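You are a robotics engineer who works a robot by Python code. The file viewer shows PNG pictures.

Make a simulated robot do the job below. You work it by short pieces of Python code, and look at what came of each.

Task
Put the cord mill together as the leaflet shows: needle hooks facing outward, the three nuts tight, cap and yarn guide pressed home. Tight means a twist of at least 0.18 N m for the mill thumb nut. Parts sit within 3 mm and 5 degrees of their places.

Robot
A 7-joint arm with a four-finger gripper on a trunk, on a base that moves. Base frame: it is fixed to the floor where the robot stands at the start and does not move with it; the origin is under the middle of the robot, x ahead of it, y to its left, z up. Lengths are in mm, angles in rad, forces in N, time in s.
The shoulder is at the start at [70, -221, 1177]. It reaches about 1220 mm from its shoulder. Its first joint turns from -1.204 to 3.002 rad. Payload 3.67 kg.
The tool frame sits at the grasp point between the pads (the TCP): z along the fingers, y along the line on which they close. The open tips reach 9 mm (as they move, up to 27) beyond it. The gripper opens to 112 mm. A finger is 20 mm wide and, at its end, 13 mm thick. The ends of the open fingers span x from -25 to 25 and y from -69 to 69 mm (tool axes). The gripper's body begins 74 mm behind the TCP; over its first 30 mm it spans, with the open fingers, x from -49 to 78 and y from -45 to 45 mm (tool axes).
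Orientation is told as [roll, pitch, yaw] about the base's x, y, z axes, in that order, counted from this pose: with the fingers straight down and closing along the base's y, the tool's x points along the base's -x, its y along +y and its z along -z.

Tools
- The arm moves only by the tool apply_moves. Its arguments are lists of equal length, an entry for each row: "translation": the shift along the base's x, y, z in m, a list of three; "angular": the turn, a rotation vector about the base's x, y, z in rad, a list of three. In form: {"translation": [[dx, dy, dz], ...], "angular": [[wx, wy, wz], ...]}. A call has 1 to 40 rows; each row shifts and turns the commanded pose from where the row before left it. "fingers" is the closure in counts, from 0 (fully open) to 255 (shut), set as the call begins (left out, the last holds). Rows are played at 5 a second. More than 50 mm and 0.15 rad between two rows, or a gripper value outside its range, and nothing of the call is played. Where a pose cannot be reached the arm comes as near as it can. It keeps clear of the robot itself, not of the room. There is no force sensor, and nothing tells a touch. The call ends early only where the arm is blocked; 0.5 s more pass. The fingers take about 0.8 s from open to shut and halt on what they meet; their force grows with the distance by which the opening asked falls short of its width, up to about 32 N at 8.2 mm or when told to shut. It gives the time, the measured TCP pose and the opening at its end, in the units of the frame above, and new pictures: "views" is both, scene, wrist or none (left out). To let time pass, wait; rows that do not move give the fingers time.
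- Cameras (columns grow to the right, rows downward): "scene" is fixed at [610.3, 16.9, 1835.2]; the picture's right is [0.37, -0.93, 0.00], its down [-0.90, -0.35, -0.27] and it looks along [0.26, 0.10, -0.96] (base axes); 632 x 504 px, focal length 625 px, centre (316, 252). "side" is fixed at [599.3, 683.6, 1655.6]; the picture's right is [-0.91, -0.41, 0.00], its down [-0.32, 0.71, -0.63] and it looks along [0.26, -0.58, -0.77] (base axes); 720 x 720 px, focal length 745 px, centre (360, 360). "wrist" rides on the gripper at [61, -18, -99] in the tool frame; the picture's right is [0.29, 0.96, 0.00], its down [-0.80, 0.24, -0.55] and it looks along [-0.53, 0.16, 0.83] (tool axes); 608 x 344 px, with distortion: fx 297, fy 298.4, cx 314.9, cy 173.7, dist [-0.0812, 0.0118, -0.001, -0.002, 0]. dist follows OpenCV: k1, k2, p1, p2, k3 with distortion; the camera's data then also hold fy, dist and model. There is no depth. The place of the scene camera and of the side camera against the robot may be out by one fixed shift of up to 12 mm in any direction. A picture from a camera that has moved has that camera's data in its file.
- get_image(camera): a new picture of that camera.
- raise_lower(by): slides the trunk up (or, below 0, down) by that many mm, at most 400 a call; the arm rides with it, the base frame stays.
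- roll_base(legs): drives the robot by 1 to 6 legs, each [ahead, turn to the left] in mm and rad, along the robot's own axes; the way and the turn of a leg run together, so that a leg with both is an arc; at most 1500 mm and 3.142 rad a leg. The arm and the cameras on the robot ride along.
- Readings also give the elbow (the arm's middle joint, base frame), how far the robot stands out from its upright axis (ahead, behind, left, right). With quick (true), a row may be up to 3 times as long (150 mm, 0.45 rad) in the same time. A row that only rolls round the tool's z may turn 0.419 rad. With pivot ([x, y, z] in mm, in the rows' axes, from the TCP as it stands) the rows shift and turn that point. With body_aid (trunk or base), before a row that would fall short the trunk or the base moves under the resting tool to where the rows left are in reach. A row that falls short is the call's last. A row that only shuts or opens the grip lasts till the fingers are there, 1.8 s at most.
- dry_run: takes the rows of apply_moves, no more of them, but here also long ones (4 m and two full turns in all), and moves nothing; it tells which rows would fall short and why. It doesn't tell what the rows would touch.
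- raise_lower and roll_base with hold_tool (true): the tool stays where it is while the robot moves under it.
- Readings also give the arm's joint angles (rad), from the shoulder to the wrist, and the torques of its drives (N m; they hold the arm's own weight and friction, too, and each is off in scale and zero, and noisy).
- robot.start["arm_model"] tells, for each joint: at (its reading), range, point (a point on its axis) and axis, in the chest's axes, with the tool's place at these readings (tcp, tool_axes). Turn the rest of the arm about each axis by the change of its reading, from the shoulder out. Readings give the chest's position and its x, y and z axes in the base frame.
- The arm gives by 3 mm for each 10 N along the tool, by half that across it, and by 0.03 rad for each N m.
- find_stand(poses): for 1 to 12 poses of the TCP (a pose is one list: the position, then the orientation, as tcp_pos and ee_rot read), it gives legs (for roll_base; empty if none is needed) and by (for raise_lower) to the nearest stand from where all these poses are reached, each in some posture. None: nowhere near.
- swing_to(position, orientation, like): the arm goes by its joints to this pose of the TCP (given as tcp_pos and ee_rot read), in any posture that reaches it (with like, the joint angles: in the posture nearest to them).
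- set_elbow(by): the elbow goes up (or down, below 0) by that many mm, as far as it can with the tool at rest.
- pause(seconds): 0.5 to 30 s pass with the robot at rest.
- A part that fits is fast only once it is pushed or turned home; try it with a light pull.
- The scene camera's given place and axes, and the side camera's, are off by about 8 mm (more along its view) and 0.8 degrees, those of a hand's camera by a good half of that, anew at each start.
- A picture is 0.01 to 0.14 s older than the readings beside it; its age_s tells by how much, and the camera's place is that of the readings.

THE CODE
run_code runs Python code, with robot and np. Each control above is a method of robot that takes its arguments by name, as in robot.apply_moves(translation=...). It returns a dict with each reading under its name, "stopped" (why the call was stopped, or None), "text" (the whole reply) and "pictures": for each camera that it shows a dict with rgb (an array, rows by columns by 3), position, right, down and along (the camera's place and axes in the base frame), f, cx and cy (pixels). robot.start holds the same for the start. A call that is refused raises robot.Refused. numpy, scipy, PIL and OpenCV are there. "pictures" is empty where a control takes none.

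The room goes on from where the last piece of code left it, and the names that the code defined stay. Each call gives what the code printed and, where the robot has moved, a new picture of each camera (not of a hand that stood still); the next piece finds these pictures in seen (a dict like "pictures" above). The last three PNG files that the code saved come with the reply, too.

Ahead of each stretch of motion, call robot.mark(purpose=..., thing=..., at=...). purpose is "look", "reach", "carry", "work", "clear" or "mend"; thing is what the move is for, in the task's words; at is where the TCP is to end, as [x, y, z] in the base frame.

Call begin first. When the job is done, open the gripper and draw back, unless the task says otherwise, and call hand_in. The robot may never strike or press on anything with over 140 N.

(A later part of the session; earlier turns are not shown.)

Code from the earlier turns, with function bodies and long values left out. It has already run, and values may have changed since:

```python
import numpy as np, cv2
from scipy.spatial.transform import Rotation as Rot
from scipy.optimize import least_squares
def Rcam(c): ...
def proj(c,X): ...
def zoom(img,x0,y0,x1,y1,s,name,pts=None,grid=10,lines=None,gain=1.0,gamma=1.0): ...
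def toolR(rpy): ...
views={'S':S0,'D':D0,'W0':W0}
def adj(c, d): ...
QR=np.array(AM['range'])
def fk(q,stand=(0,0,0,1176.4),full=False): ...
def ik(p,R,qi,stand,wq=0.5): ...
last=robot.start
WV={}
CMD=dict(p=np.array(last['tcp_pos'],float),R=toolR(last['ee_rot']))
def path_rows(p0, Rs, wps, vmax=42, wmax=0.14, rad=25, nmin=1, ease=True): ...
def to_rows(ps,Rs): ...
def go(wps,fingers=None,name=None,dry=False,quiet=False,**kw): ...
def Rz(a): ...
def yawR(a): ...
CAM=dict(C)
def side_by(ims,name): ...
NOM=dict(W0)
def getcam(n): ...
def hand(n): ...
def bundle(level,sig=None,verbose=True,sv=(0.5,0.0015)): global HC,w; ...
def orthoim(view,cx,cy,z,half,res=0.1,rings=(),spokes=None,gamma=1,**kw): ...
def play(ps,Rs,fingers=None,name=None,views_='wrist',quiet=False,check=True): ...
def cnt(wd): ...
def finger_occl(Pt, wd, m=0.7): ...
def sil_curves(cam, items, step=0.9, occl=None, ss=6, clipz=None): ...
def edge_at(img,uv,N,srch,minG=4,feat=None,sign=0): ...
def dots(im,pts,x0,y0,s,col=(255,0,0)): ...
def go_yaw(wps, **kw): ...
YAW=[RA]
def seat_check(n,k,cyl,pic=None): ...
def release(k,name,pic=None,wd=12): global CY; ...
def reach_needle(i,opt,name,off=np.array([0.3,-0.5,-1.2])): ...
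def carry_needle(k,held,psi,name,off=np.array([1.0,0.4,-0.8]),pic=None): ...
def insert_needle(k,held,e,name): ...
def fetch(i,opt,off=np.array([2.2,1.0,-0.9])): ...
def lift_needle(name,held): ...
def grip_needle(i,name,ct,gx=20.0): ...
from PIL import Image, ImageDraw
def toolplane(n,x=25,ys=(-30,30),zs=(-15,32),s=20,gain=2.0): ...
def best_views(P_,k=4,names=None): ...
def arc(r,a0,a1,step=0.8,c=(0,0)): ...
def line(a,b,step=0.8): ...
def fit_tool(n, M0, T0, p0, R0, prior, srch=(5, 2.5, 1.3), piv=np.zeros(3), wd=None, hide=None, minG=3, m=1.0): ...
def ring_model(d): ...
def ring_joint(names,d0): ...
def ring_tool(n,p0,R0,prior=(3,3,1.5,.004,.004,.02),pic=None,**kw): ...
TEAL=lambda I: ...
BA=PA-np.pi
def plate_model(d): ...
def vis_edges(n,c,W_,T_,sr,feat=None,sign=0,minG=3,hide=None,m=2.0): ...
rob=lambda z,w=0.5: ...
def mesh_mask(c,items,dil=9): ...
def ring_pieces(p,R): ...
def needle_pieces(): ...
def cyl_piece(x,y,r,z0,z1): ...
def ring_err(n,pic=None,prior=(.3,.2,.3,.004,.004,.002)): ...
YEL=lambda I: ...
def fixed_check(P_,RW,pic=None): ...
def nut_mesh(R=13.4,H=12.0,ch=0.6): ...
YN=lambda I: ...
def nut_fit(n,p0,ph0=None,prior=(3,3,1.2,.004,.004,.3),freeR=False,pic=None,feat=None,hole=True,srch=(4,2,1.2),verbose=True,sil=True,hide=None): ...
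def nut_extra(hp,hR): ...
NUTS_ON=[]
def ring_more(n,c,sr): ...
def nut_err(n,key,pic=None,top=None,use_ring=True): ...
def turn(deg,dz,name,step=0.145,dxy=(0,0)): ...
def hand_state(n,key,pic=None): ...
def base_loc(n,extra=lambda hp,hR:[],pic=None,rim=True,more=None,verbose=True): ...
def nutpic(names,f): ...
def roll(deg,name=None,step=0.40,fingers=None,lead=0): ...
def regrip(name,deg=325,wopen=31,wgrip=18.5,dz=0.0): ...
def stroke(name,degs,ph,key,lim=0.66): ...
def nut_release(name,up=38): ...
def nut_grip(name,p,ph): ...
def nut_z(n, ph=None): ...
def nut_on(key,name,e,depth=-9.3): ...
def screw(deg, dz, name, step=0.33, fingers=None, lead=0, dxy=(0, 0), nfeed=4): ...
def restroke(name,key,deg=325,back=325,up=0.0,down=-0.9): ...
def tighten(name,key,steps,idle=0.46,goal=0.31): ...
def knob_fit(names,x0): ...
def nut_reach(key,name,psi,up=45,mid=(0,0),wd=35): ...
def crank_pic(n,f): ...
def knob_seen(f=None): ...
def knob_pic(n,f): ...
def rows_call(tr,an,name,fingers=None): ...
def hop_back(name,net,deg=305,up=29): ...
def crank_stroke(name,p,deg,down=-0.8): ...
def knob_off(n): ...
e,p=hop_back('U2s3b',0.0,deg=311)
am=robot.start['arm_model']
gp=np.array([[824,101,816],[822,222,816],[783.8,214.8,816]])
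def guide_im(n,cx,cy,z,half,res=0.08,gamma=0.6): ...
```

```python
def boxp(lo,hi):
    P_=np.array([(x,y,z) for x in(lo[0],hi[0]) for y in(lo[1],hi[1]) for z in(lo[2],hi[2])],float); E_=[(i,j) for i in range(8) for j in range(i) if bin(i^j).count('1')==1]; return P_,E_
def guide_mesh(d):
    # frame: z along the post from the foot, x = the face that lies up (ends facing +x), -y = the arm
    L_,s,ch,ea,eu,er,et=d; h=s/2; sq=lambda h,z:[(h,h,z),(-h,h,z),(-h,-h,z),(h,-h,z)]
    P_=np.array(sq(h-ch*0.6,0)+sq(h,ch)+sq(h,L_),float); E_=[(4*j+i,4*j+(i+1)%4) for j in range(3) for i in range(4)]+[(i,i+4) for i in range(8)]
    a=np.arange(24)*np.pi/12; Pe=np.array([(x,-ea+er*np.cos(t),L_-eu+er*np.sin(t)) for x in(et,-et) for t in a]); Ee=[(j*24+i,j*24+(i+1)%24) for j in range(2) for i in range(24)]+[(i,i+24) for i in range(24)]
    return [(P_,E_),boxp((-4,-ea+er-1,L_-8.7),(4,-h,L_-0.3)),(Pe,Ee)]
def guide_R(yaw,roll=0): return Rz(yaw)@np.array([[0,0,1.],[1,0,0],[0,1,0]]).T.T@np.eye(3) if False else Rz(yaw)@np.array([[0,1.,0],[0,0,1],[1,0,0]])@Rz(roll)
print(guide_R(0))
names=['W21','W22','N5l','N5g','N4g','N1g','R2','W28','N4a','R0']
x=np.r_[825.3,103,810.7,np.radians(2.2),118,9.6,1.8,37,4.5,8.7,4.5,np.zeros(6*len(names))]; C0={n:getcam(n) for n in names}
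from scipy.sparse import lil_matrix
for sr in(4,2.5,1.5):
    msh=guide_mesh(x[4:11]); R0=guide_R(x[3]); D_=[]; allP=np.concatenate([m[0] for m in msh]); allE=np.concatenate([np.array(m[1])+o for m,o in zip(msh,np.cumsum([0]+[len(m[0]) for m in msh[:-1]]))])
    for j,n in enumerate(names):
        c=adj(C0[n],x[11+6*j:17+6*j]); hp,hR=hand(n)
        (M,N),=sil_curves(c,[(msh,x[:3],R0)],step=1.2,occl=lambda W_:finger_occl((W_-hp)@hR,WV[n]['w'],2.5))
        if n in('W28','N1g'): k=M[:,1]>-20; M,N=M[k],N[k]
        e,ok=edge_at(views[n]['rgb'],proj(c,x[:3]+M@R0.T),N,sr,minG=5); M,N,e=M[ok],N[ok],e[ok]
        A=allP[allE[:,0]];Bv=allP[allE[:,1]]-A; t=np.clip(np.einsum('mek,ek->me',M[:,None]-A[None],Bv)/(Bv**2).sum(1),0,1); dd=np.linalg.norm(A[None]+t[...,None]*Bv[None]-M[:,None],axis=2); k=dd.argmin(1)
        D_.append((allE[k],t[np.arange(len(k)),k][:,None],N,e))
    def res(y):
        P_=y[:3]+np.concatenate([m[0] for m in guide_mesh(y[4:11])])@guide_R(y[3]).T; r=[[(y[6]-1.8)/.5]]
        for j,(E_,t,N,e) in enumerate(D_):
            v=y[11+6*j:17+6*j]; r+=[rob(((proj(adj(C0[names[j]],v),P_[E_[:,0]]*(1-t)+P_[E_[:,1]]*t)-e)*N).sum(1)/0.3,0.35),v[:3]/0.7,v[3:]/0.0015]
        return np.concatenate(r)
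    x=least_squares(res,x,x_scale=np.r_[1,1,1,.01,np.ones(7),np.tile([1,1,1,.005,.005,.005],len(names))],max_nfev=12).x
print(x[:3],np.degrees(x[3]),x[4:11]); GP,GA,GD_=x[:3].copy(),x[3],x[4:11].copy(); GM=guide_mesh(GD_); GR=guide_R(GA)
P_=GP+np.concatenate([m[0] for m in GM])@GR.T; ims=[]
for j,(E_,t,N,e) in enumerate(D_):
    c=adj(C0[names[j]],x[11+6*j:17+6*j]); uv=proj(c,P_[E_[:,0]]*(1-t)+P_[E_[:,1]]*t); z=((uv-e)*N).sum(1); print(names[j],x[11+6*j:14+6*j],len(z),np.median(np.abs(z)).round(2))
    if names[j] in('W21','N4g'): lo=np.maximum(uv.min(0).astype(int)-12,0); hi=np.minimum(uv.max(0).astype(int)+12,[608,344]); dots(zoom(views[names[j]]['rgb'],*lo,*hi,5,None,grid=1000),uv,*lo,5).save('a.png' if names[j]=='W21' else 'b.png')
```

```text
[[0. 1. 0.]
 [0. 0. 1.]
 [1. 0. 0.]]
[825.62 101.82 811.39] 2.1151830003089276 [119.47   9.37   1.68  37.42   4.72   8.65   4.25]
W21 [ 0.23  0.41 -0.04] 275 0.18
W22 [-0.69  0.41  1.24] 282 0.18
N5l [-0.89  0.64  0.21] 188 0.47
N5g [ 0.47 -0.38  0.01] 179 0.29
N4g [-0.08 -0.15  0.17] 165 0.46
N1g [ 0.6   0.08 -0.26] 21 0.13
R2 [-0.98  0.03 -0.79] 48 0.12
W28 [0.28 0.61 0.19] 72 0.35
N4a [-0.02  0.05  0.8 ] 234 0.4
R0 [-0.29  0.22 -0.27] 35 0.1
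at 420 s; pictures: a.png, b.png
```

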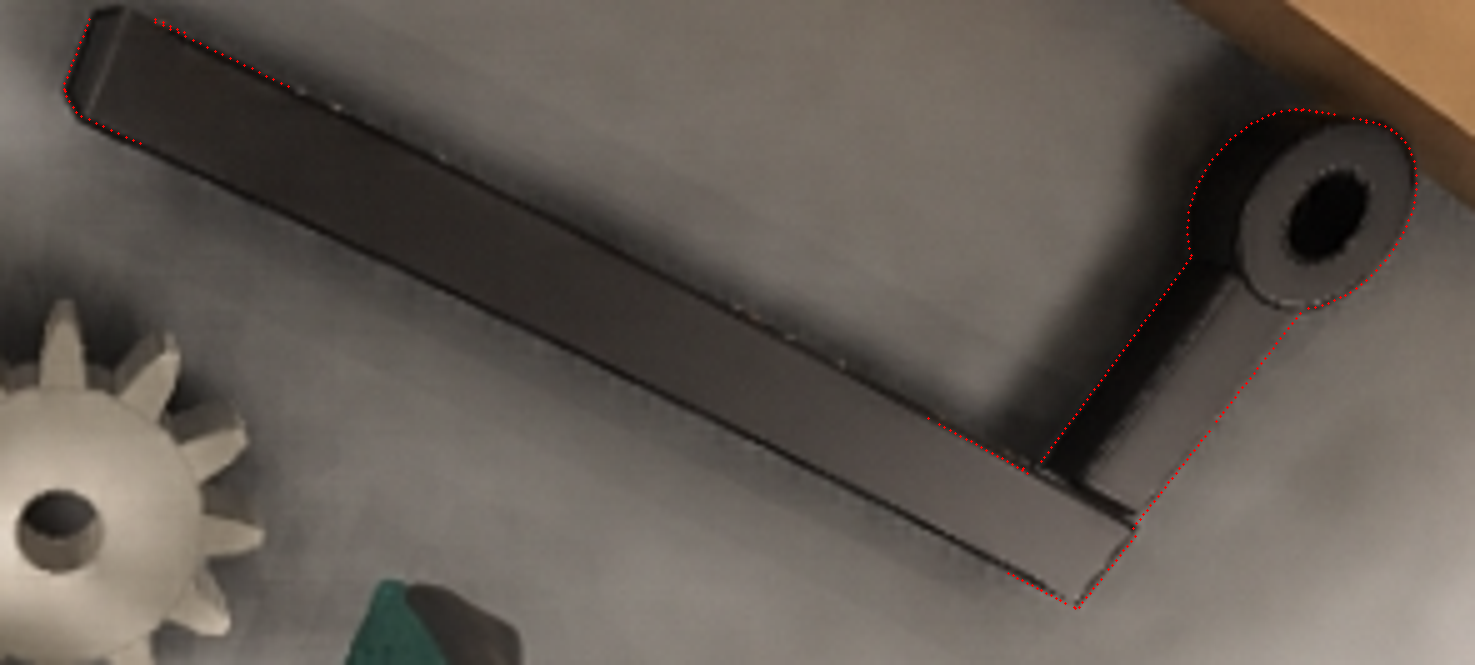

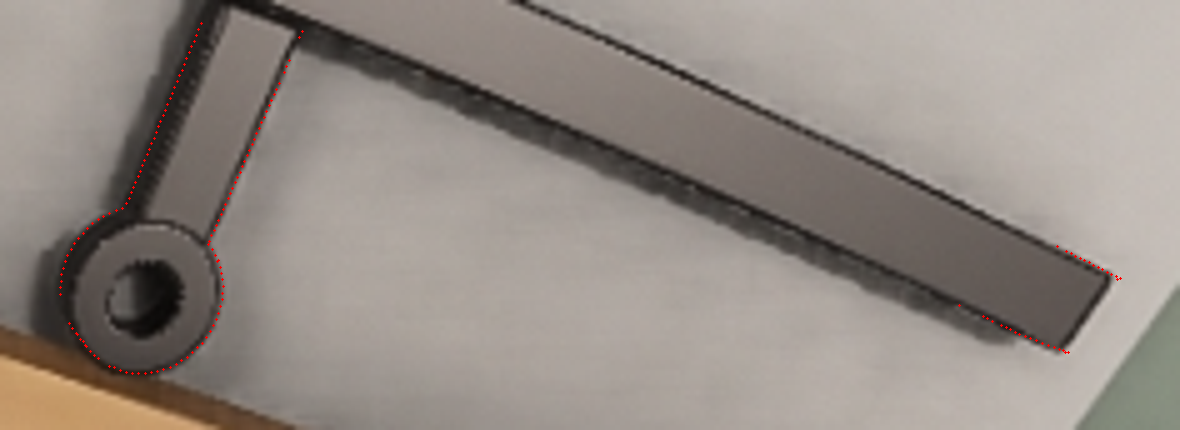

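```python
def guide_mesh(d):
    L_,s,ch,ea,eu,er,et=d; h=s/2; sq=lambda h,z:[(h,h,z),(-h,h,z),(-h,-h,z),(h,-h,z)]; zs=np.linspace(ch,L_,10); out=[]
    def frus(h0,z0,h1,z1,e0,e1): return np.array(sq(h0,z0)+sq(h1,z1),float),[(i,i+4) for i in range(4)]+[(i,(i+1)%4) for i in range(4) if e0]+[(4+i,4+(i+1)%4) for i in range(4) if e1]
    out.append(frus(h-ch*0.6,0,h,ch,1,1))
    for k in range(9): out.append(frus(h,zs[k]-0.05,h,zs[k+1],0,k==8))
    a=np.arange(24)*np.pi/12; Pe=np.array([(x,-ea+er*np.cos(t),L_-eu+er*np.sin(t)) for x in(et,-et) for t in a]); Ee=[(j*24+i,j*24+(i+1)%24) for j in range(2) for i in range(24)]+[(i,i+24) for i in range(24)]
    return out+[boxp((-4,-ea+er-1,L_-8.7),(4,-h,L_-0.3)),(Pe,Ee)]
for sr in(2.5,1.5):
    msh=guide_mesh(x[4:11]); R0=guide_R(x[3]); D_=[]; allP=np.concatenate([m[0] for m in msh]); allE=np.concatenate([np.array(m[1])+o for m,o in zip(msh,np.cumsum([0]+[len(m[0]) for m in msh[:-1]]))])
    for j,n in enumerate(names):
        c=adj(C0[n],x[11+6*j:17+6*j]); hp,hR=hand(n)
        (M,N),=sil_curves(c,[(msh,x[:3],R0)],step=1.2,occl=lambda W_:finger_occl((W_-hp)@hR,WV[n]['w'],2.5))
        if n in('W28','N1g'): k=M[:,1]>-20; M,N=M[k],N[k]
        e,ok=edge_at(views[n]['rgb'],proj(c,x[:3]+M@R0.T),N,sr,minG=5,feat=lambda I:60*np.log(I.mean(2)+10),sign=1); M,N,e=M[ok],N[ok],e[ok]
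        A=allP[allE[:,0]];Bv=allP[allE[:,1]]-A; t=np.clip(np.einsum('mek,ek->me',M[:,None]-A[None],Bv)/(Bv**2).sum(1),0,1); dd=np.linalg.norm(A[None]+t[...,None]*Bv[None]-M[:,None],axis=2); k=dd.argmin(1)
        D_.append((allE[k],t[np.arange(len(k)),k][:,None],N,e))
    x=least_squares(res,x,x_scale=np.r_[1,1,1,.01,np.ones(7),np.tile([1,1,1,.005,.005,.005],len(names))],max_nfev=12).x
print(x[:3],np.degrees(x[3]),x[4:11]); GP,GA,GD_=x[:3].copy(),x[3],x[4:11].copy(); GM=guide_mesh(GD_); GR=guide_R(GA)
P_=GP+np.concatenate([m[0] for m in GM])@GR.T
for j,(E_,t,N,e) in enumerate(D_):
    c=adj(C0[names[j]],x[11+6*j:17+6*j]); uv=proj(c,P_[E_[:,0]]*(1-t)+P_[E_[:,1]]*t); z=((uv-e)*N).sum(1); print(names[j],x[11+6*j:14+6*j],len(z),np.median(np.abs(z)).round(2))
# tool pose in the guide's frame
def tool_in_guide(th,ug=88,clear=1.7):
    th=np.radians(th); z=np.array([-np.cos(th),0,-np.sin(th)]); xx=np.array([np.sin(th),0,-np.cos(th)]); R=np.c_[xx,np.cross(z,xx),z]
    return np.array([-4.8+clear,0,ug])-R@[-25,0,26.3],R
GF=(np.array([1010.7,10.4,824.]),Rz(BA))
STAND=(243.1,42.4,0.359,1153.5); qn=np.array(last['joint angles']); print(fk(qn,STAND)[0],last['tcp_pos'])
rng=np.random.default_rng(0)
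def sols(p,R,stand,n=14):
    out=[]
    for k in range(n):
        qi=qn.copy() if k==0 else rng.uniform(QR[:,0],QR[:,1])*0.5+qn*0.5; qi[6]=rng.uniform(-2.5,2.5); qi[4]=rng.uniform(-2.5,2.5) if k%2 else qi[4]; qi[5]=rng.uniform(-1.8,1.8) if k%3==1 else qi[5]
        q,e=ik(p,R,qi,stand,wq=0.05)
        if e<1: out.append((np.minimum(q-QR[:,0],QR[:,1]-q).min(),q))
    return sorted(out,key=lambda a:-a[0])
for th in(30,45,60):
    tp,tR=tool_in_guide(th)
    for nm,(P0,R0) in(('pick',(GP,GR)),('place',GF)):
        s=sols(P0+R0@tp,R0@tR,STAND); print(th,nm,(P0+R0@tp).round(0),len(s))
        for m,q in s[:4]: print('     ',round(m,2),q.round(2),fk(q,STAND,True)[2][3].round(0))
```

```text
[825.77 101.6  811.  ] 2.4564869736880874 [119.51   9.74   1.86  37.05   4.55   9.03   3.66]
W21 [ 0.11 -0.1   0.04] 530 0.12
W22 [-0.79 -0.11  1.33] 536 0.15
N5l [-0.45 -0.02  1.13] 370 0.19
N5g [ 0.37 -0.31 -0.32] 386 0.13
N4g [ 0.06 -0.22 -0.27] 375 0.18
N1g [ 0.67  0.24 -0.22] 49 0.13
R2 [-0.96 -0.1  -1.26] 273 0.2
W28 [ 0.5   0.42 -0.16] 196 0.37
N4a [ 0.21 -0.34  0.43] 398 0.2
R0 [ 0.01  0.19 -0.93] 292 0.27
[1002.63 -176.38  931.44] [1003.6, -176.2, 929.8]
30 pick [822. 181. 843.] 13
      0.44 [ 2.19  0.04  0.57  1.95 -1.01 -1.09  0.  ] [ 800.   16. 1429.]
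      0.33 [ 2.25 -0.07  0.47  1.95 -0.88 -0.98 -0.09] [ 763.   59. 1453.]
      0.08 [ 1.71  0.44  1.17  1.95  1.68  1.72 -2.92] [ 905. -150. 1206.]
      0.04 [ 2.29 -0.17  0.4   1.95  2.38  0.9   2.96] [ 730.   96. 1466.]
30 place [1043.    9.  903.] 14
      0.19 [ 1.96  0.4   0.28  1.18 -0.1  -1.82 -2.75] [ 885. -157. 1304.]
      0.18 [ 1.95  0.43  0.34  1.18 -0.14 -1.82 -2.71] [ 886. -172. 1297.]
      0.17 [ 1.93  0.48  0.43  1.18 -0.2  -1.83 -2.65] [ 888. -192. 1285.]
      0.16 [ 1.98  0.31  0.14  1.18  0.01 -1.81 -2.84] [ 881. -120. 1317.]
45 pick [822. 190. 844.] 13
      0.22 [ 2.18 -0.18  0.47  1.83 -0.84 -1.24 -0.09] [ 756.  114. 1418.]
      0.09 [ 1.7   0.31  1.11  1.83  1.77  1.9  -2.91] [ 902.  -81. 1204.]
      0.02 [ 1.9   0.18  0.87  1.83  1.92  1.66 -2.98] [ 874.  -27. 1298.]
      0.0 [ 1.94  0.14  0.82  1.83  1.96  1.61 -3.  ] [ 864.  -13. 1317.]
45 place [1044.    9.  913.] 14
      0.39 [ 2.01  0.58  0.55  1.33 -0.43 -1.61 -2.53] [ 870. -247. 1315.]
      0.31 [1.88 0.7  0.84 1.33 2.52 1.7  0.76] [ 873. -295. 1257.]
      0.28 [1.93 0.67 0.74 1.33 2.59 1.67 0.71] [ 873. -280. 1279.]
      0.25 [1.79 0.76 1.03 1.33 2.42 1.76 0.84] [ 873. -315. 1221.]
60 pick [822. 200. 843.] 14
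      0.21 [ 1.89  0.01  0.76  1.71 -1.1  -1.8   0.12] [ 850.   53. 1294.]
      0.21 [ 2.05 -0.19  0.52  1.71 -0.9  -1.56 -0.03] [ 779.  134. 1359.]
      0.03 [ 1.8   0.1   0.88  1.71  1.95  1.92 -2.97] [ 873.   18. 1252.]
      0.0 [ 1.74  0.15  0.96  1.71  1.89  2.   -2.93] [ 885.   -4. 1219.]
60 place [1042.    9.  922.] 14
      0.56 [ 2.13  0.62  0.53  1.5  -0.58 -1.38 -2.44] [ 847. -275. 1358.]
      0.51 [1.99 0.76 0.82 1.5  2.35 1.49 0.84] [ 853. -326. 1293.]
      0.44 [ 2.19  0.51  0.36  1.5  -0.43 -1.31 -2.56] [ 840. -231. 1393.]
      0.42 [1.86 0.83 1.04 1.5  2.23 1.59 0.92] [ 855. -350. 1243.]
at 420 s; pictures: none, as the robot has not moved
```

```python
def dry(ps,Rs):
    k=max(1,int(np.ceil(len(ps)/40))); ii=list(range(len(ps)-1,-1,-k))[::-1]; tr,an=to_rows([ps[i] for i in ii],[Rs[i] for i in ii]); return robot.dry_run(translation=tr,angular=an)['text']
def ytilt(psi,tilt_vec): return Rot.from_rotvec(tilt_vec).as_matrix()@yawR(psi)
def reach_wps(th,roll=0,ug=88):
    tp,tR=tool_in_guide(th,ug); p=GP+GR@tp; R=GR@tR@Rz(np.radians(roll)); ax=Rz(GA)@[-1,0,0]; pe=np.pi/2+GA; y0=YAW[0]; t=np.radians(th)
    w=[(CMD['p']+[0,0,42],yawR(y0))]
    for f,tf,pos in((.3,0,(960,-90,985)),(.6,.15,(900,30,985)),(.85,.6,(850,140,950))): w.append((np.array(pos,float),ytilt(y0+(pe-y0)*f,ax*t*tf)))
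    return w+[(p+[0,8,45],R),(p,R)],p,R
tp,tR=tool_in_guide(50); print(np.round(GR@tR-ytilt(np.pi/2+GA,Rz(GA)@[-1,0,0]*np.radians(50)),3))
for th,rl in((45,0),(50,0),(55,0),(60,0),(45,-4),(45,4),(50,-4),(50,4),(50,-8)):
    w,p,R=reach_wps(th,rl); ps,Rs=path_rows(CMD['p'],CMD['R'],w); print(th,rl,len(ps),dry(ps,Rs)[:260])
```

```text
[[ 0.02  0.    0.07]
 [-1.28 -0.02 -1.53]
 [ 1.53  0.03 -1.29]]
45 0 83 would fall short: row 4, 5, 6, 7, 8, 9, 10, 11, 12, 13, 14, 15, 16, 17, 18, 19, 20, 21, 22, 23, 24, 25, 26 (row 4: joint 5 at its end (1 is at the shoulder); short by 3.0 mm and 0.227 rad; another posture of the arm reaches the last pose; with body_aid the rob
50 0 83 would fall short: row 4, 5, 6, 7, 8, 9, 10, 11, 12, 13, 14, 15, 16, 17, 18, 19, 20, 21, 22, 23, 24, 25, 26 (row 4: joint 5 at its end (1 is at the shoulder); short by 3.0 mm and 0.227 rad; another posture of the arm reaches the last pose; with body_aid the rob
55 0 83 would fall short: row 4, 5, 6, 7, 8, 9, 10, 11, 12, 13, 14, 15, 16, 17, 18, 19, 20, 21, 22, 23, 24, 25, 26 (row 4: joint 5 at its end (1 is at the shoulder); short by 3.0 mm and 0.227 rad; another posture of the arm reaches the last pose; with body_aid the rob
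60 0 83 would fall short: row 4, 5, 6, 7, 8, 9, 10, 11, 12, 13, 14, 15, 16, 17, 18, 19, 20, 21, 22, 23, 24, 25, 26, 27 (row 4: joint 5 at its end (1 is at the shoulder); short by 3.0 mm and 0.209 rad; another posture of the arm reaches the last pose; with body_aid the
45 -4 83 would fall short: row 4, 5, 6, 7, 8, 9, 10, 11, 12, 13, 14, 15, 16, 17, 18, 19, 20, 21, 22, 23, 24, 25, 26 (row 4: joint 5 at its end (1 is at the shoulder); short by 3.0 mm and 0.227 rad; another posture of the arm reaches the last pose; with body_aid the rob
45 4 84 would fall short: row 4, 5, 6, 7, 8, 9, 10, 11, 12, 13, 14, 15, 16, 17, 18, 19, 20, 21, 22, 23, 24, 25, 26 (row 4: joint 5 at its end (1 is at the shoulder); short by 5.0 mm and 0.349 rad; another posture of the arm reaches the last pose; with body_aid the rob
50 -4 83 would fall short: row 4, 5, 6, 7, 8, 9, 10, 11, 12, 13, 14, 15, 16, 17, 18, 19, 20, 21, 22, 23, 24, 25, 26 (row 4: joint 5 at its end (1 is at the shoulder); short by 3.0 mm and 0.227 rad; another posture of the arm reaches the last pose; with body_aid the rob
50 4 83 would fall short: row 4, 5, 6, 7, 8, 9, 10, 11, 12, 13, 14, 15, 16, 17, 18, 19, 20, 21, 22, 23, 24, 25, 26 (row 4: joint 5 at its end (1 is at the shoulder); short by 3.0 mm and 0.227 rad; another posture of the arm reaches the last pose; with body_aid the rob
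50 -8 83 would fall short: row 4, 5, 6, 7, 8, 9, 10, 11, 12, 13, 14, 15, 16, 17, 18, 19, 20, 21, 22, 23, 24, 25, 26 (row 4: joint 5 at its end (1 is at the shoulder); short by 3.0 mm and 0.227 rad; another posture of the arm reaches the last pose; with body_aid the rob
at 420 s; pictures: scene, wrist, side
```

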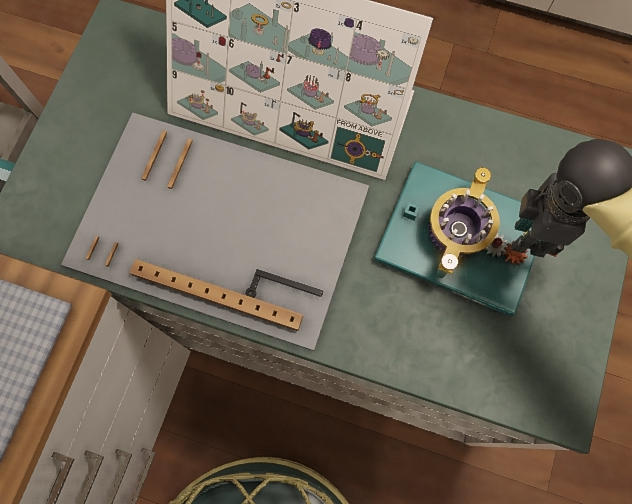

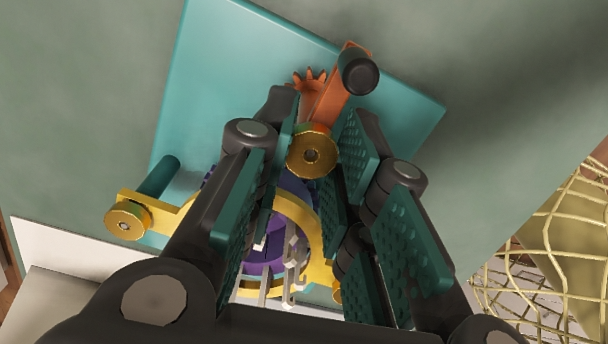

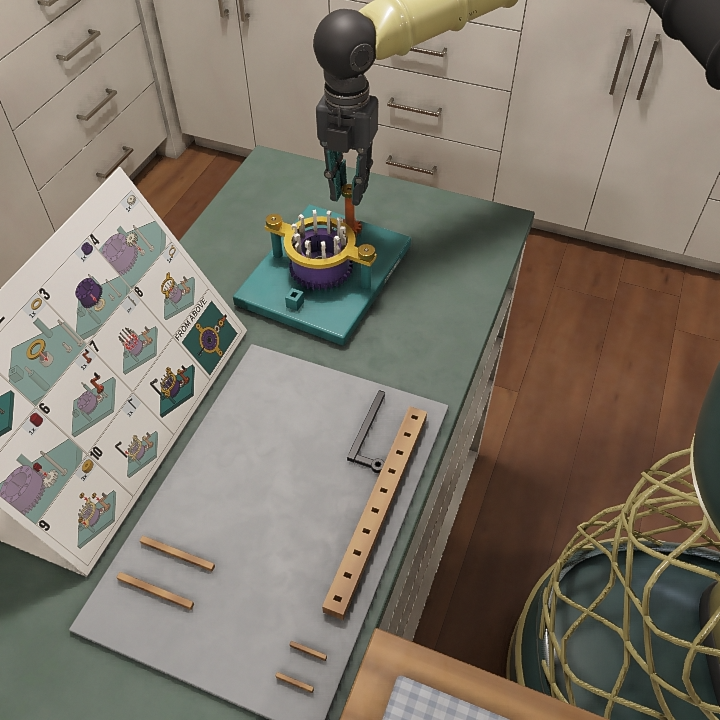

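```python
R0=np.diag([-1.,1,-1]); print(np.abs(yawR(YAW[0])-CMD['R']).max(),np.abs(toolR(last['ee_rot'])-CMD['R']).max())
import types
used={}
for k,f in list(globals().items()):
    if isinstance(f,types.FunctionType):
        def names_of(c): 
            s=set(c.co_names)
            for k_ in c.co_consts:
                if isinstance(k_,types.CodeType): s|=names_of(k_)
            return s
        for n_ in names_of(f.__code__):
            if n_ in globals() and not callable(globals()[n_]) and not isinstance(globals()[n_],types.ModuleType) and len(n_)<=3: used.setdefault(n_,[]).append(k)
print(used)
```

```text
5.828670879282072e-16 0.016377706908408923
{'R0': ['toolR', 'rpy_of', 'yawR'], 'obs': ['add', 'bundle'], 'X': ['bundle', 'track', 'localize', 'capblob', 'crankstate', 'nut_reach'], 'x': ['bundle', 'ik', 'fit_ring_tool', 'fit_model', 'localize', 'rack_fit', 'held_fit', 'cyl_loc', 'seat_check', 'fit_tool', 'ring_joint', 'base_loc', 'fixed_check', 'nut_fit', 'knob_fit'], 'CAM': ['bundle', 'resw', 'getcam', 'localize', 'rack_fit', 'cyl_loc', 'seat_check', 'base_loc', 'fixed_check', 'nut_reach', 'crank_pic', 'knob_pic', 'knob_off'], 'WL': ['bundle'], 'w': ['bundle', 'wcam', 'resf'], 'NOM': ['bundle', 'resf'], 'HC': ['bundle', 'hand', 'fit_ring_tool', 'crankstate', 'finger_occl', 'held_fit', 'toolplane', 'fit_tool', 'ring_joint', 'nut_fit'], 'AX': ['fk'], 'AP': ['fk'], 'q0': ['fk'], 'AM': ['fk'], 'QR': ['ik', 'sols'], 'LOG': ['keep', 'play', 'roll', 'screw', 'rows_call'], 'WV': ['addview', 'play', 'mountof', 'crankstate', 'rack_fit', 'look', 'held_fit', 'cyl_loc', 'foot_err', 'seat_check', 'best_views', 'fit_tool', 'ring_joint', 'vis_edges', 'ring_err', 'nut_fit', 'nut_err', 'roll', 'screw', 'rows_call'], 'CMD': ['to_rows', 'play', 'go', 'capstate', 'descend', 'center_on',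 'look', 'go_yaw', 'release', 'reach_needle', 'grip_needle', 'carry_needle', 'insert_needle', 'lift_needle', 'turn', 'hand_state', 'roll', 'regrip', 'nut_release', 'nut_reach', 'nut_grip', 'nut_on', 'screw', 'rows_call', 'crank_stroke', 'reach_wps'], 'c4': ['resw'], 'E': ['resw'], 'S2o': ['resw'], 'FC': ['resf'], 'CYL': ['localize', 'cyl_loc'], 'cp': ['capstate'], 'CY': ['capstate', 'release', 'carry_needle', 'insert_needle', 'needle_pieces'], 'ckT': ['crankstate'], 'Rt': ['crankstate'], 'Ri2': ['crankstate'], 'pi2': ['crankstate'], 'NM': ['rack_fit', 'held_fit', 'cyl_loc', 'seat_check', 'needle_pieces'], 'NP': ['rack_fit', 'reach_needle'], 'RN': ['rack_fit', 'grip_needle'], 'YAW': ['go_yaw', 'reach_needle', 'carry_needle', 'turn', 'hand_state', 'roll', 'nut_reach', 'screw', 'rows_call', 'reach_wps'], 'NL': ['cyl_loc', 'foot_err', 'seat_check', 'carry_needle', 'lift_needle', 'needle_pieces'], 'GD': ['reach_needle', 'grip_needle'], 'GX': ['reach_needle'], 'TZ': ['reach_needle', 'grip_needle'], 'RA': ['reach_needle'], 'RC': ['ring_joint'], 'BA': ['plate_model', 'base_loc'], 'PC': ['plate_model', 'base_loc'], 'C0': ['res'], 'D_': ['res'], 'PLD': ['base_loc'], 'PLW': ['base_loc'], 'PF': ['base_loc', 'ring_err'], 'CC': ['base_loc'], 'PN': ['base_loc', 'ring_err', 'fixed_check'], 'PLT': ['base_loc'], 'PLL': ['base_loc'], 'rR': ['ring_err'], 'rp': ['ring_err'], 'NUT': ['nut_fit'], 'FL': ['nut_fit', 'nut_err'], 'NH': ['nut_err'], 'rng': ['sols'], 'qn': ['sols'], 'GP': ['reach_wps'], 'GA': ['reach_wps'], 'GR': ['reach_wps']}
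at 420 s; pictures: none, as the robot has not moved
```

```python
def rel(c1,c0): return np.r_[Rcam(c0)@(c1['position']-c0['position']),Rot.from_matrix(Rcam(c1)@Rcam(c0).T).as_rotvec()]
for n in('U2a','U1a','R1'): print(np.array2string(rel(CAM[n],views[n]),precision=5))
print(np.array2string(rel(HC,NOM),precision=5))
w=rel(HC,NOM); WCAL=w.copy()
def wcam(n): return adj(views[n],WCAL)
RD=np.diag([-1.,1,-1])
def yawR(a): return Rz(a)@RD
def toolR(rpy): return Rot.from_euler('xyz',rpy).as_matrix()@RD
def rpy_of(R): return Rot.from_matrix(R@RD).as_euler('xyz')
tp,tR=tool_in_guide(50); print(np.abs(GR@tR-ytilt(np.pi/2+GA,Rz(GA)@[-1,0,0]*np.radians(50))).max())
for th,rl in((45,0),(50,0),(55,0),(60,0),(45,-4),(45,4),(50,-4),(50,4),(50,-8)):
    wp,p,R=reach_wps(th,rl); ps,Rs=path_rows(CMD['p'],CMD['R'],wp); print(th,rl,len(ps),dry(ps,Rs)[:330])
```

```text
[ 2.02939 -3.97831 -2.07041 -0.00584  0.0003  -0.00209]
[ 2.02939 -3.97831 -2.07041 -0.00584  0.0003  -0.00209]
[ 2.02939 -3.97831 -2.07041 -0.00584  0.0003  -0.00209]
[ 2.02939 -3.97831 -2.07041 -0.00584  0.0003  -0.00209]
1.1102230246251565e-16
45 0 49 every row is in reach
50 0 49 every row is in reach
55 0 49 every row is in reach
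60 0 49 every row is in reach
45 -4 49 every row is in reach
45 4 48 every row is in reach
50 -4 49 every row is in reach
50 4 48 every row is in reach
50 -8 50 would fall short: row 25 (row 25: joint 6, 7 at its end (1 is at the shoulder); short by 12.0 mm and 0.017 rad; another posture of the arm reaches the last pose; with body_aid the robot looks for a place from which the rows are in reach)
at 420 s; pictures: scene, wrist, side
```

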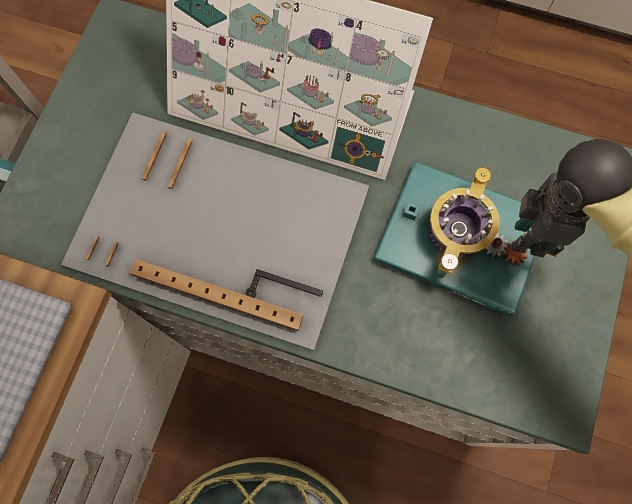

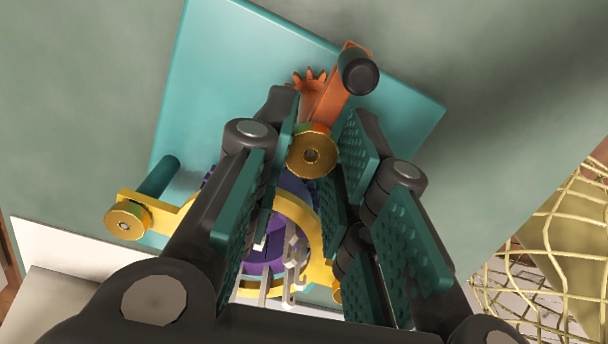

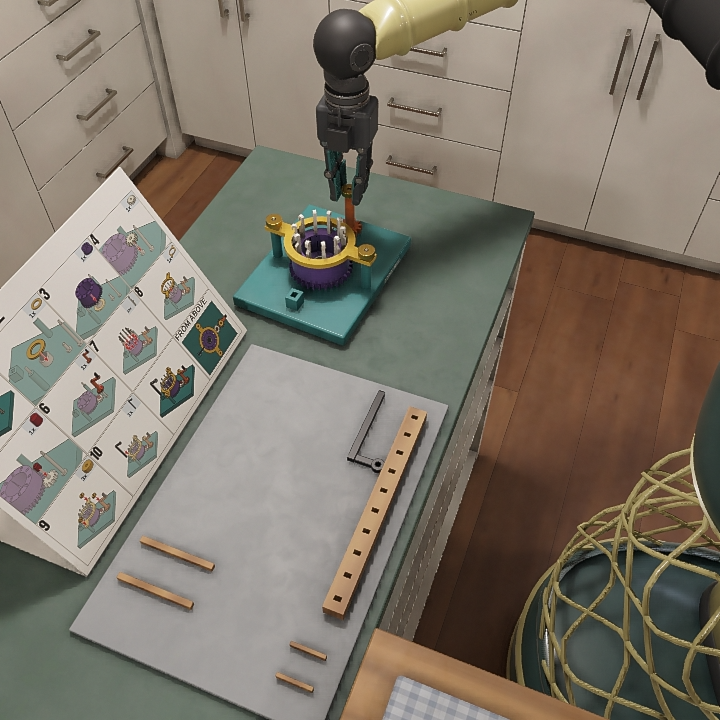

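```python
robot.mark(purpose='clear',thing='thumb nut',at=(CMD['p']+[0,0,42]).tolist())
play([CMD['p']],[CMD['R']],fingers=cnt(30),name='U2r',quiet=True); print('idle tq7',last['joint torques'][6]); NUTS_ON.append('L')
THG=50; tp,tR=tool_in_guide(THG,85,1.0); pg=GP+GR@tp; RG=GR@tR; print(pg)
ax=Rz(GA)@[-1,0,0]; pe=np.pi/2+GA; y0=YAW[0]; t=np.radians(THG); off=np.array([0.5,0.5,-0.5])
wp=[(CMD['p']+[0,0,46],yawR(y0))]
for f,tf,pos in((.3,0,(960,-90,985)),(.6,.15,(900,30,985)),(.87,.62,(848,145,945))): wp.append((np.array(pos,float),ytilt(y0+(pe-y0)*f,ax*t*tf)))
wp+=[(pg+[0,4,42]-off,RG),(pg+[0,0,9]-off,RG)]
robot.mark(purpose='reach',thing='yarn guide',at=pg.tolist())
go(wp,name='G0',rad=14); YAW[0]=pe
Image.fromarray(views['G0']['rgb']).resize((1520,860),Image.BICUBIC).save('a.png')
```

```text
err [-0.6   0.26 -0.16] [-2.2  1.8  5.5] mrad w 29.5
idle tq7 0.54
[821.95 190.6  843.26]
t 432.5 tcp [820.9, 190.7, 851.7] rot [0.005, 0.872, 1.615] w 29.5 stopped None
  q [1.819, 0.197, 0.934, 1.803, 1.89, 1.81, -2.95] tau [45.55, -0.37, 15.25, -4.38, 0.44, 1.13, 0.5] chest [242.7, 43.4, 1162.5]
  err [-0.55  0.6  -1.06] [ 0.5  3.2 -2.5] mrad w 29.5
at 433 s; pictures: scene, wrist, side, a.png
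```

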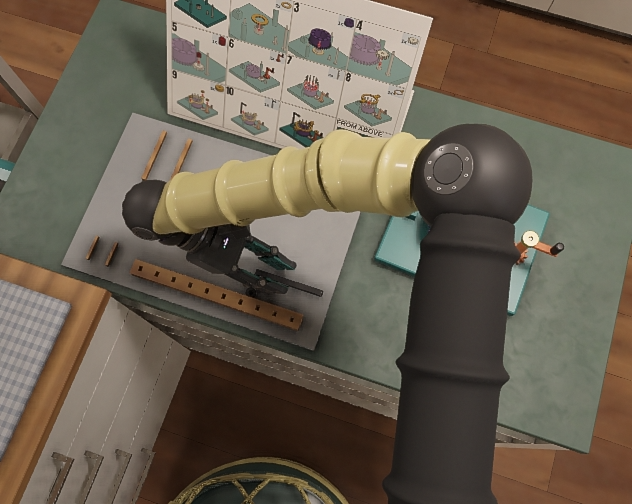

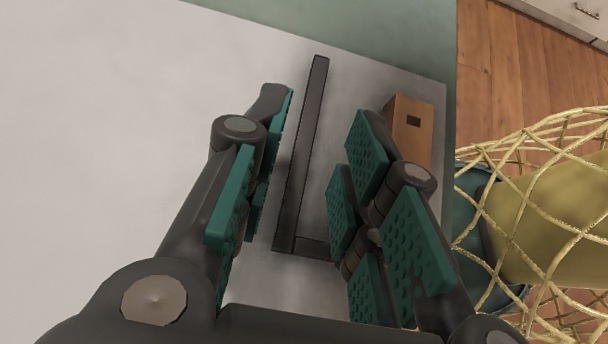

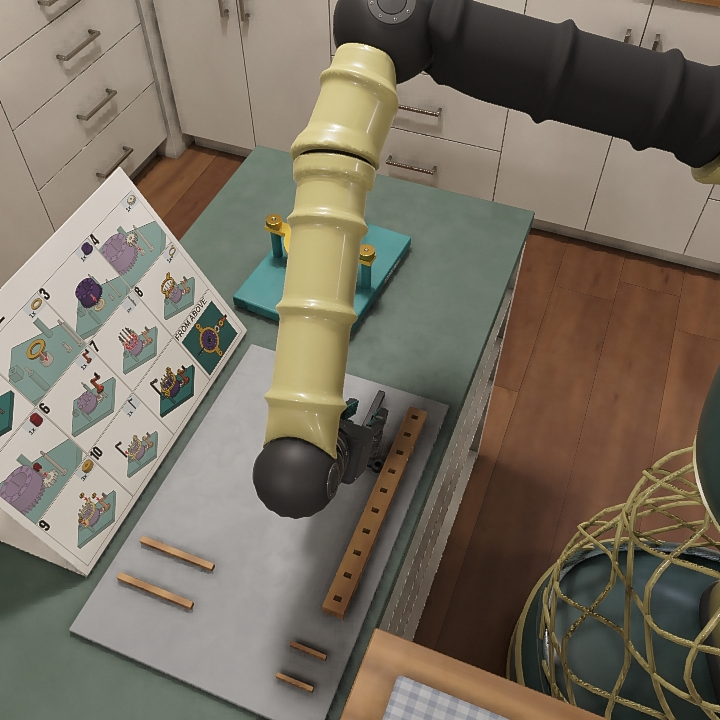

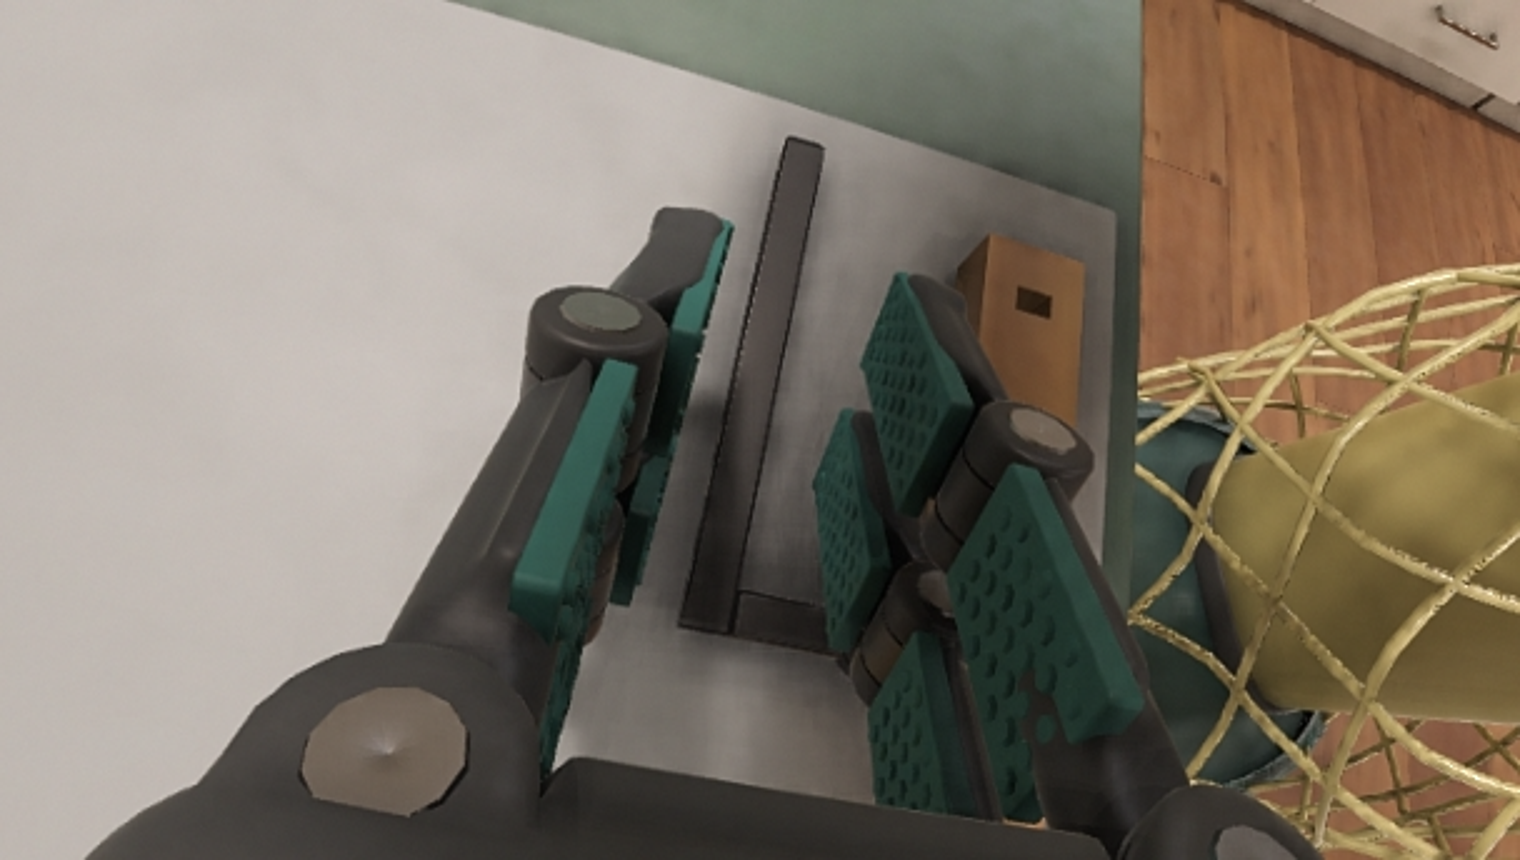

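```python
LOGF=lambda I:60*np.log(I.mean(2)+10)
def guide_fit(n,p0,Rg,prior=(3,3,3,.004,.004,.004),srch=(5,2.5,1.5),piv=np.array([2,0,85.]),sign=1,pic=None,keep=None,box=(240,30,380,280),m=0.8,verbose=True):
    # prior: shift along the guide's own axes, then turns about them
    img=views[n]['rgb']; wd=WV[n]['w']; v=np.zeros(6)
    def pose(v):
        R=Rg@Rot.from_rotvec(v[3:]).as_matrix(); return p0+Rg@(piv+v[:3])-R@piv,R
    for sr in srch:
        p,R=pose(v); (M,N),=sil_curves(HC,[(GM,p,R)],step=0.6,occl=lambda W_:finger_occl(W_,wd,m))
        if keep is not None: k=keep(M); M,N=M[k],N[k]
        e,ok=edge_at(img,proj(HC,p+M@R.T),N,sr,minG=4,feat=LOGF if sign else None,sign=sign); M,N,e=M[ok],N[ok],e[ok]
        wt=np.where((M[:,2]<2.1)|(M[:,2]>GD_[0]-0.5),1.0,0.4)
        def rs(y):
            p,R=pose(y); return np.r_[wt*rob(((proj(HC,p+M@R.T)-e)*N).sum(1)/0.25,0.7),y/np.array(prior)]
        v=least_squares(rs,v,x_scale=[1,1,1,.01,.01,.01]).x
    p,R=pose(v); z=((proj(HC,p+M@R.T)-e)*N).sum(1)
    if verbose: print(n,'shift',v[:3],'turn mrad',v[3:]*1000,(len(z),round(float(np.median(z)),2),round(float((np.abs(z)<.5).mean()),2)))
    if pic: dots(zoom(img,*box,4 if box[3]-box[1]>150 else 8,None,grid=20),proj(HC,p+M@R.T),box[0],box[1],4 if box[3]-box[1]>150 else 8).save(pic)
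    return p,R
CAM['G0']=wcam('G0'); hp,hR=hand('G0')
gp_,gR_=guide_fit('G0',hR.T@(GP-hp),hR.T@GR,prior=(1.2,2,2,.004,.003,.003),pic='a.png')
def tool_off(p,R): return -R.T@p-tp, Rot.from_matrix(R.T@tR.T).as_rotvec()*1000
print('tool minus wanted, guide axes (up, +x, along):',tool_off(gp_,gR_))
```

```text
G0 shift [-1.28 -0.61 -1.23] turn mrad [4.38 0.73 1.58] (728, 0.0, 0.91)
tool minus wanted, guide axes (up, +x, along): (array([ 8.65, -0.88,  0.64]), array([-6.31,  0.59,  2.9 ]))
at 433 s; pictures: a.png
```

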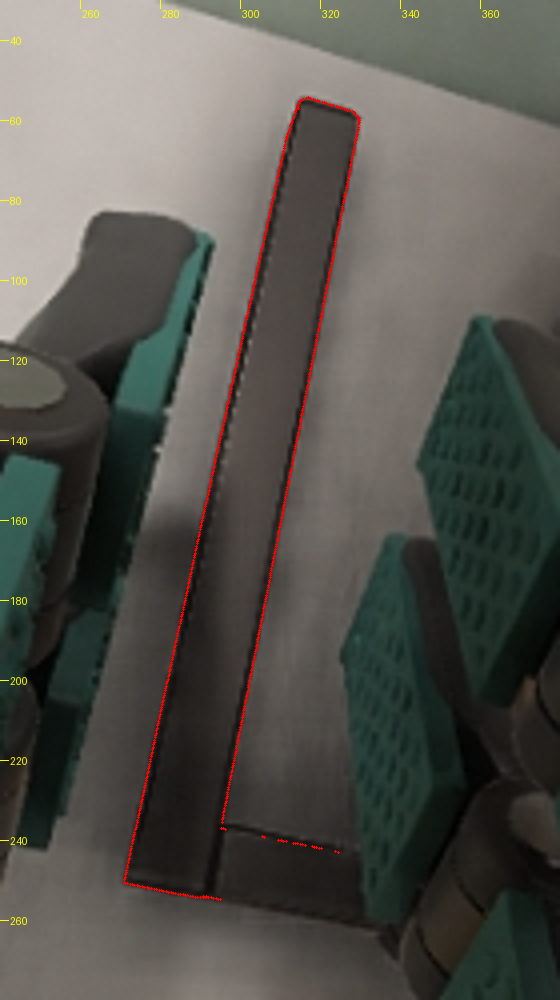

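```python
p=CMD['p']+[1.1,0,0]
play([p+[0,0,-3],p+[0,0,-6.5],p+[0,0,-8.2]],[RG]*3,name='G1',quiet=True)
CAM['G1']=wcam('G1'); hp,hR=hand('G1')
gp_,gR_=guide_fit('G1',hR.T@(GP-hp),hR.T@GR,prior=(1.5,2,2,.004,.003,.003),pic='a.png'); print(tool_off(gp_,gR_),last['joint torques'])
```

```text
err [-0.35  1.6   0.94] [-0.5  3.2 -4.5] mrad w 29.5
G1 shift [-0.77 -0.03 -0.7 ] turn mrad [ 3.76 -0.24  2.31] (717, 0.1, 0.86)
(array([2.17, 1.77, 0.54]), array([-7.11,  0.52,  1.51])) [43.54, -0.34, 13.41, -4.57, 0.12, 0.53, 0.51]
at 433 s; pictures: scene, wrist, side, a.png
```

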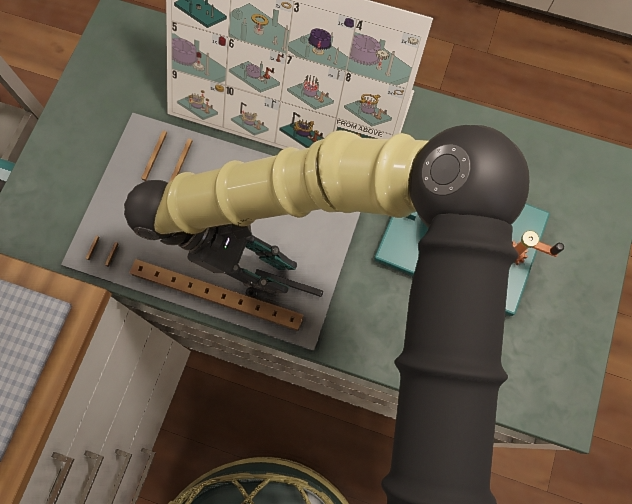

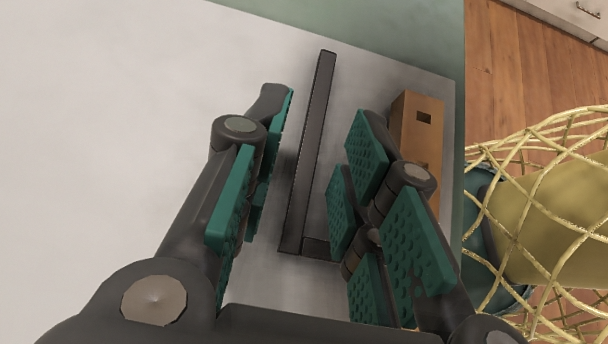

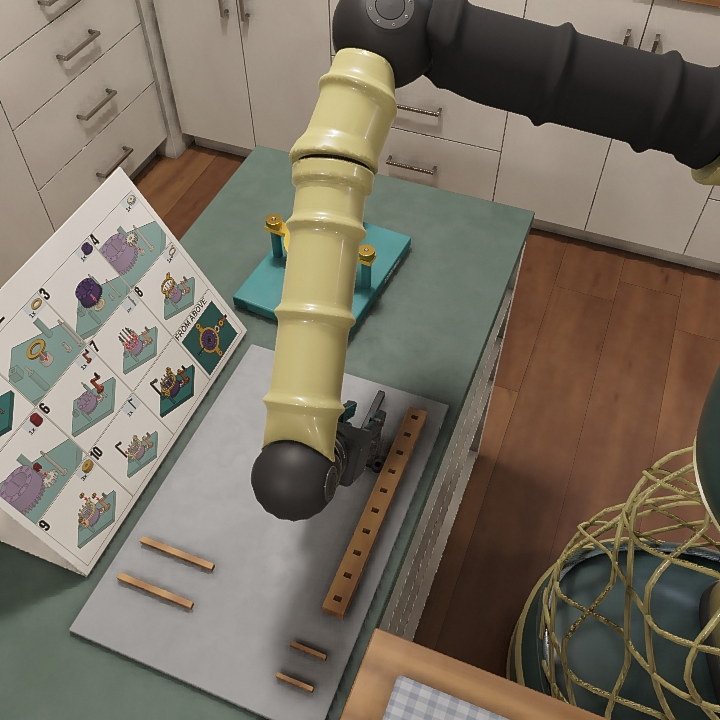

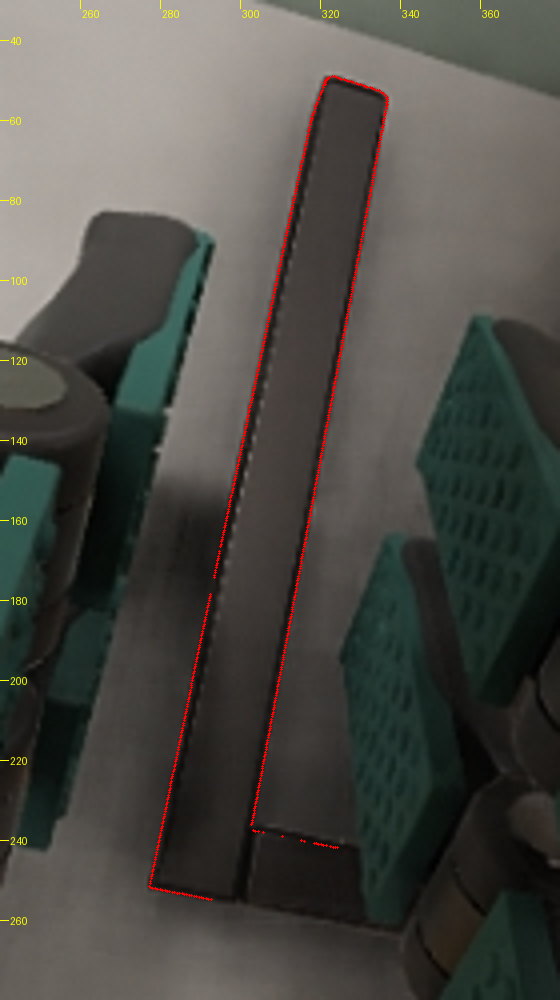

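```python
play([CMD['p']+[-0.7,0,-1.3]],[RG],name='G2',quiet=True); print(last['joint torques'])
g2=guide_fit('G2',gp_,gR_,prior=(1.5,2,2,.004,.003,.003)); print(tool_off(*g2))
play([CMD['p']],[RG],fingers=255,name='G3',quiet=True); print(last['joint torques'])
pc=g2[0].copy(); pc[1]-=(g2[0]+g2[1]@[0,0,85])[1]
gp_,gR_=guide_fit('G3',pc,g2[1],prior=(.5,.5,.6,.01,.01,.02),pic='a.png'); print(tool_off(gp_,gR_))
```

```text
err [0.15 1.6  2.24] [-1.4  1.2 -6.2] mrad w 29.5
[42.82, -1.68, 14.13, -2.76, 0.74, 0.17, 0.43]
G2 shift [-0.02  0.06 -0.  ] turn mrad [ 0.27 -0.7   2.04] (721, 0.1, 0.89)
(array([2.2 , 1.64, 0.52]), array([-7.38,  1.23, -0.53]))
  err [-0.85  1.2   1.04] [-1.4  0.6 -7.4] mrad w 9.8
[43.87, -1.17, 14.13, -4.05, 0.31, 0.71, 0.59]
G3 shift [ 0.24 -0.4  -0.11] turn mrad [ 4.33 -4.2  11.04] (302, -0.01, 0.96)
(array([1.99, 0.08, 0.51]), array([-11.7 ,   5.47, -11.56]))
at 435 s; pictures: scene, wrist, side, a.png
```

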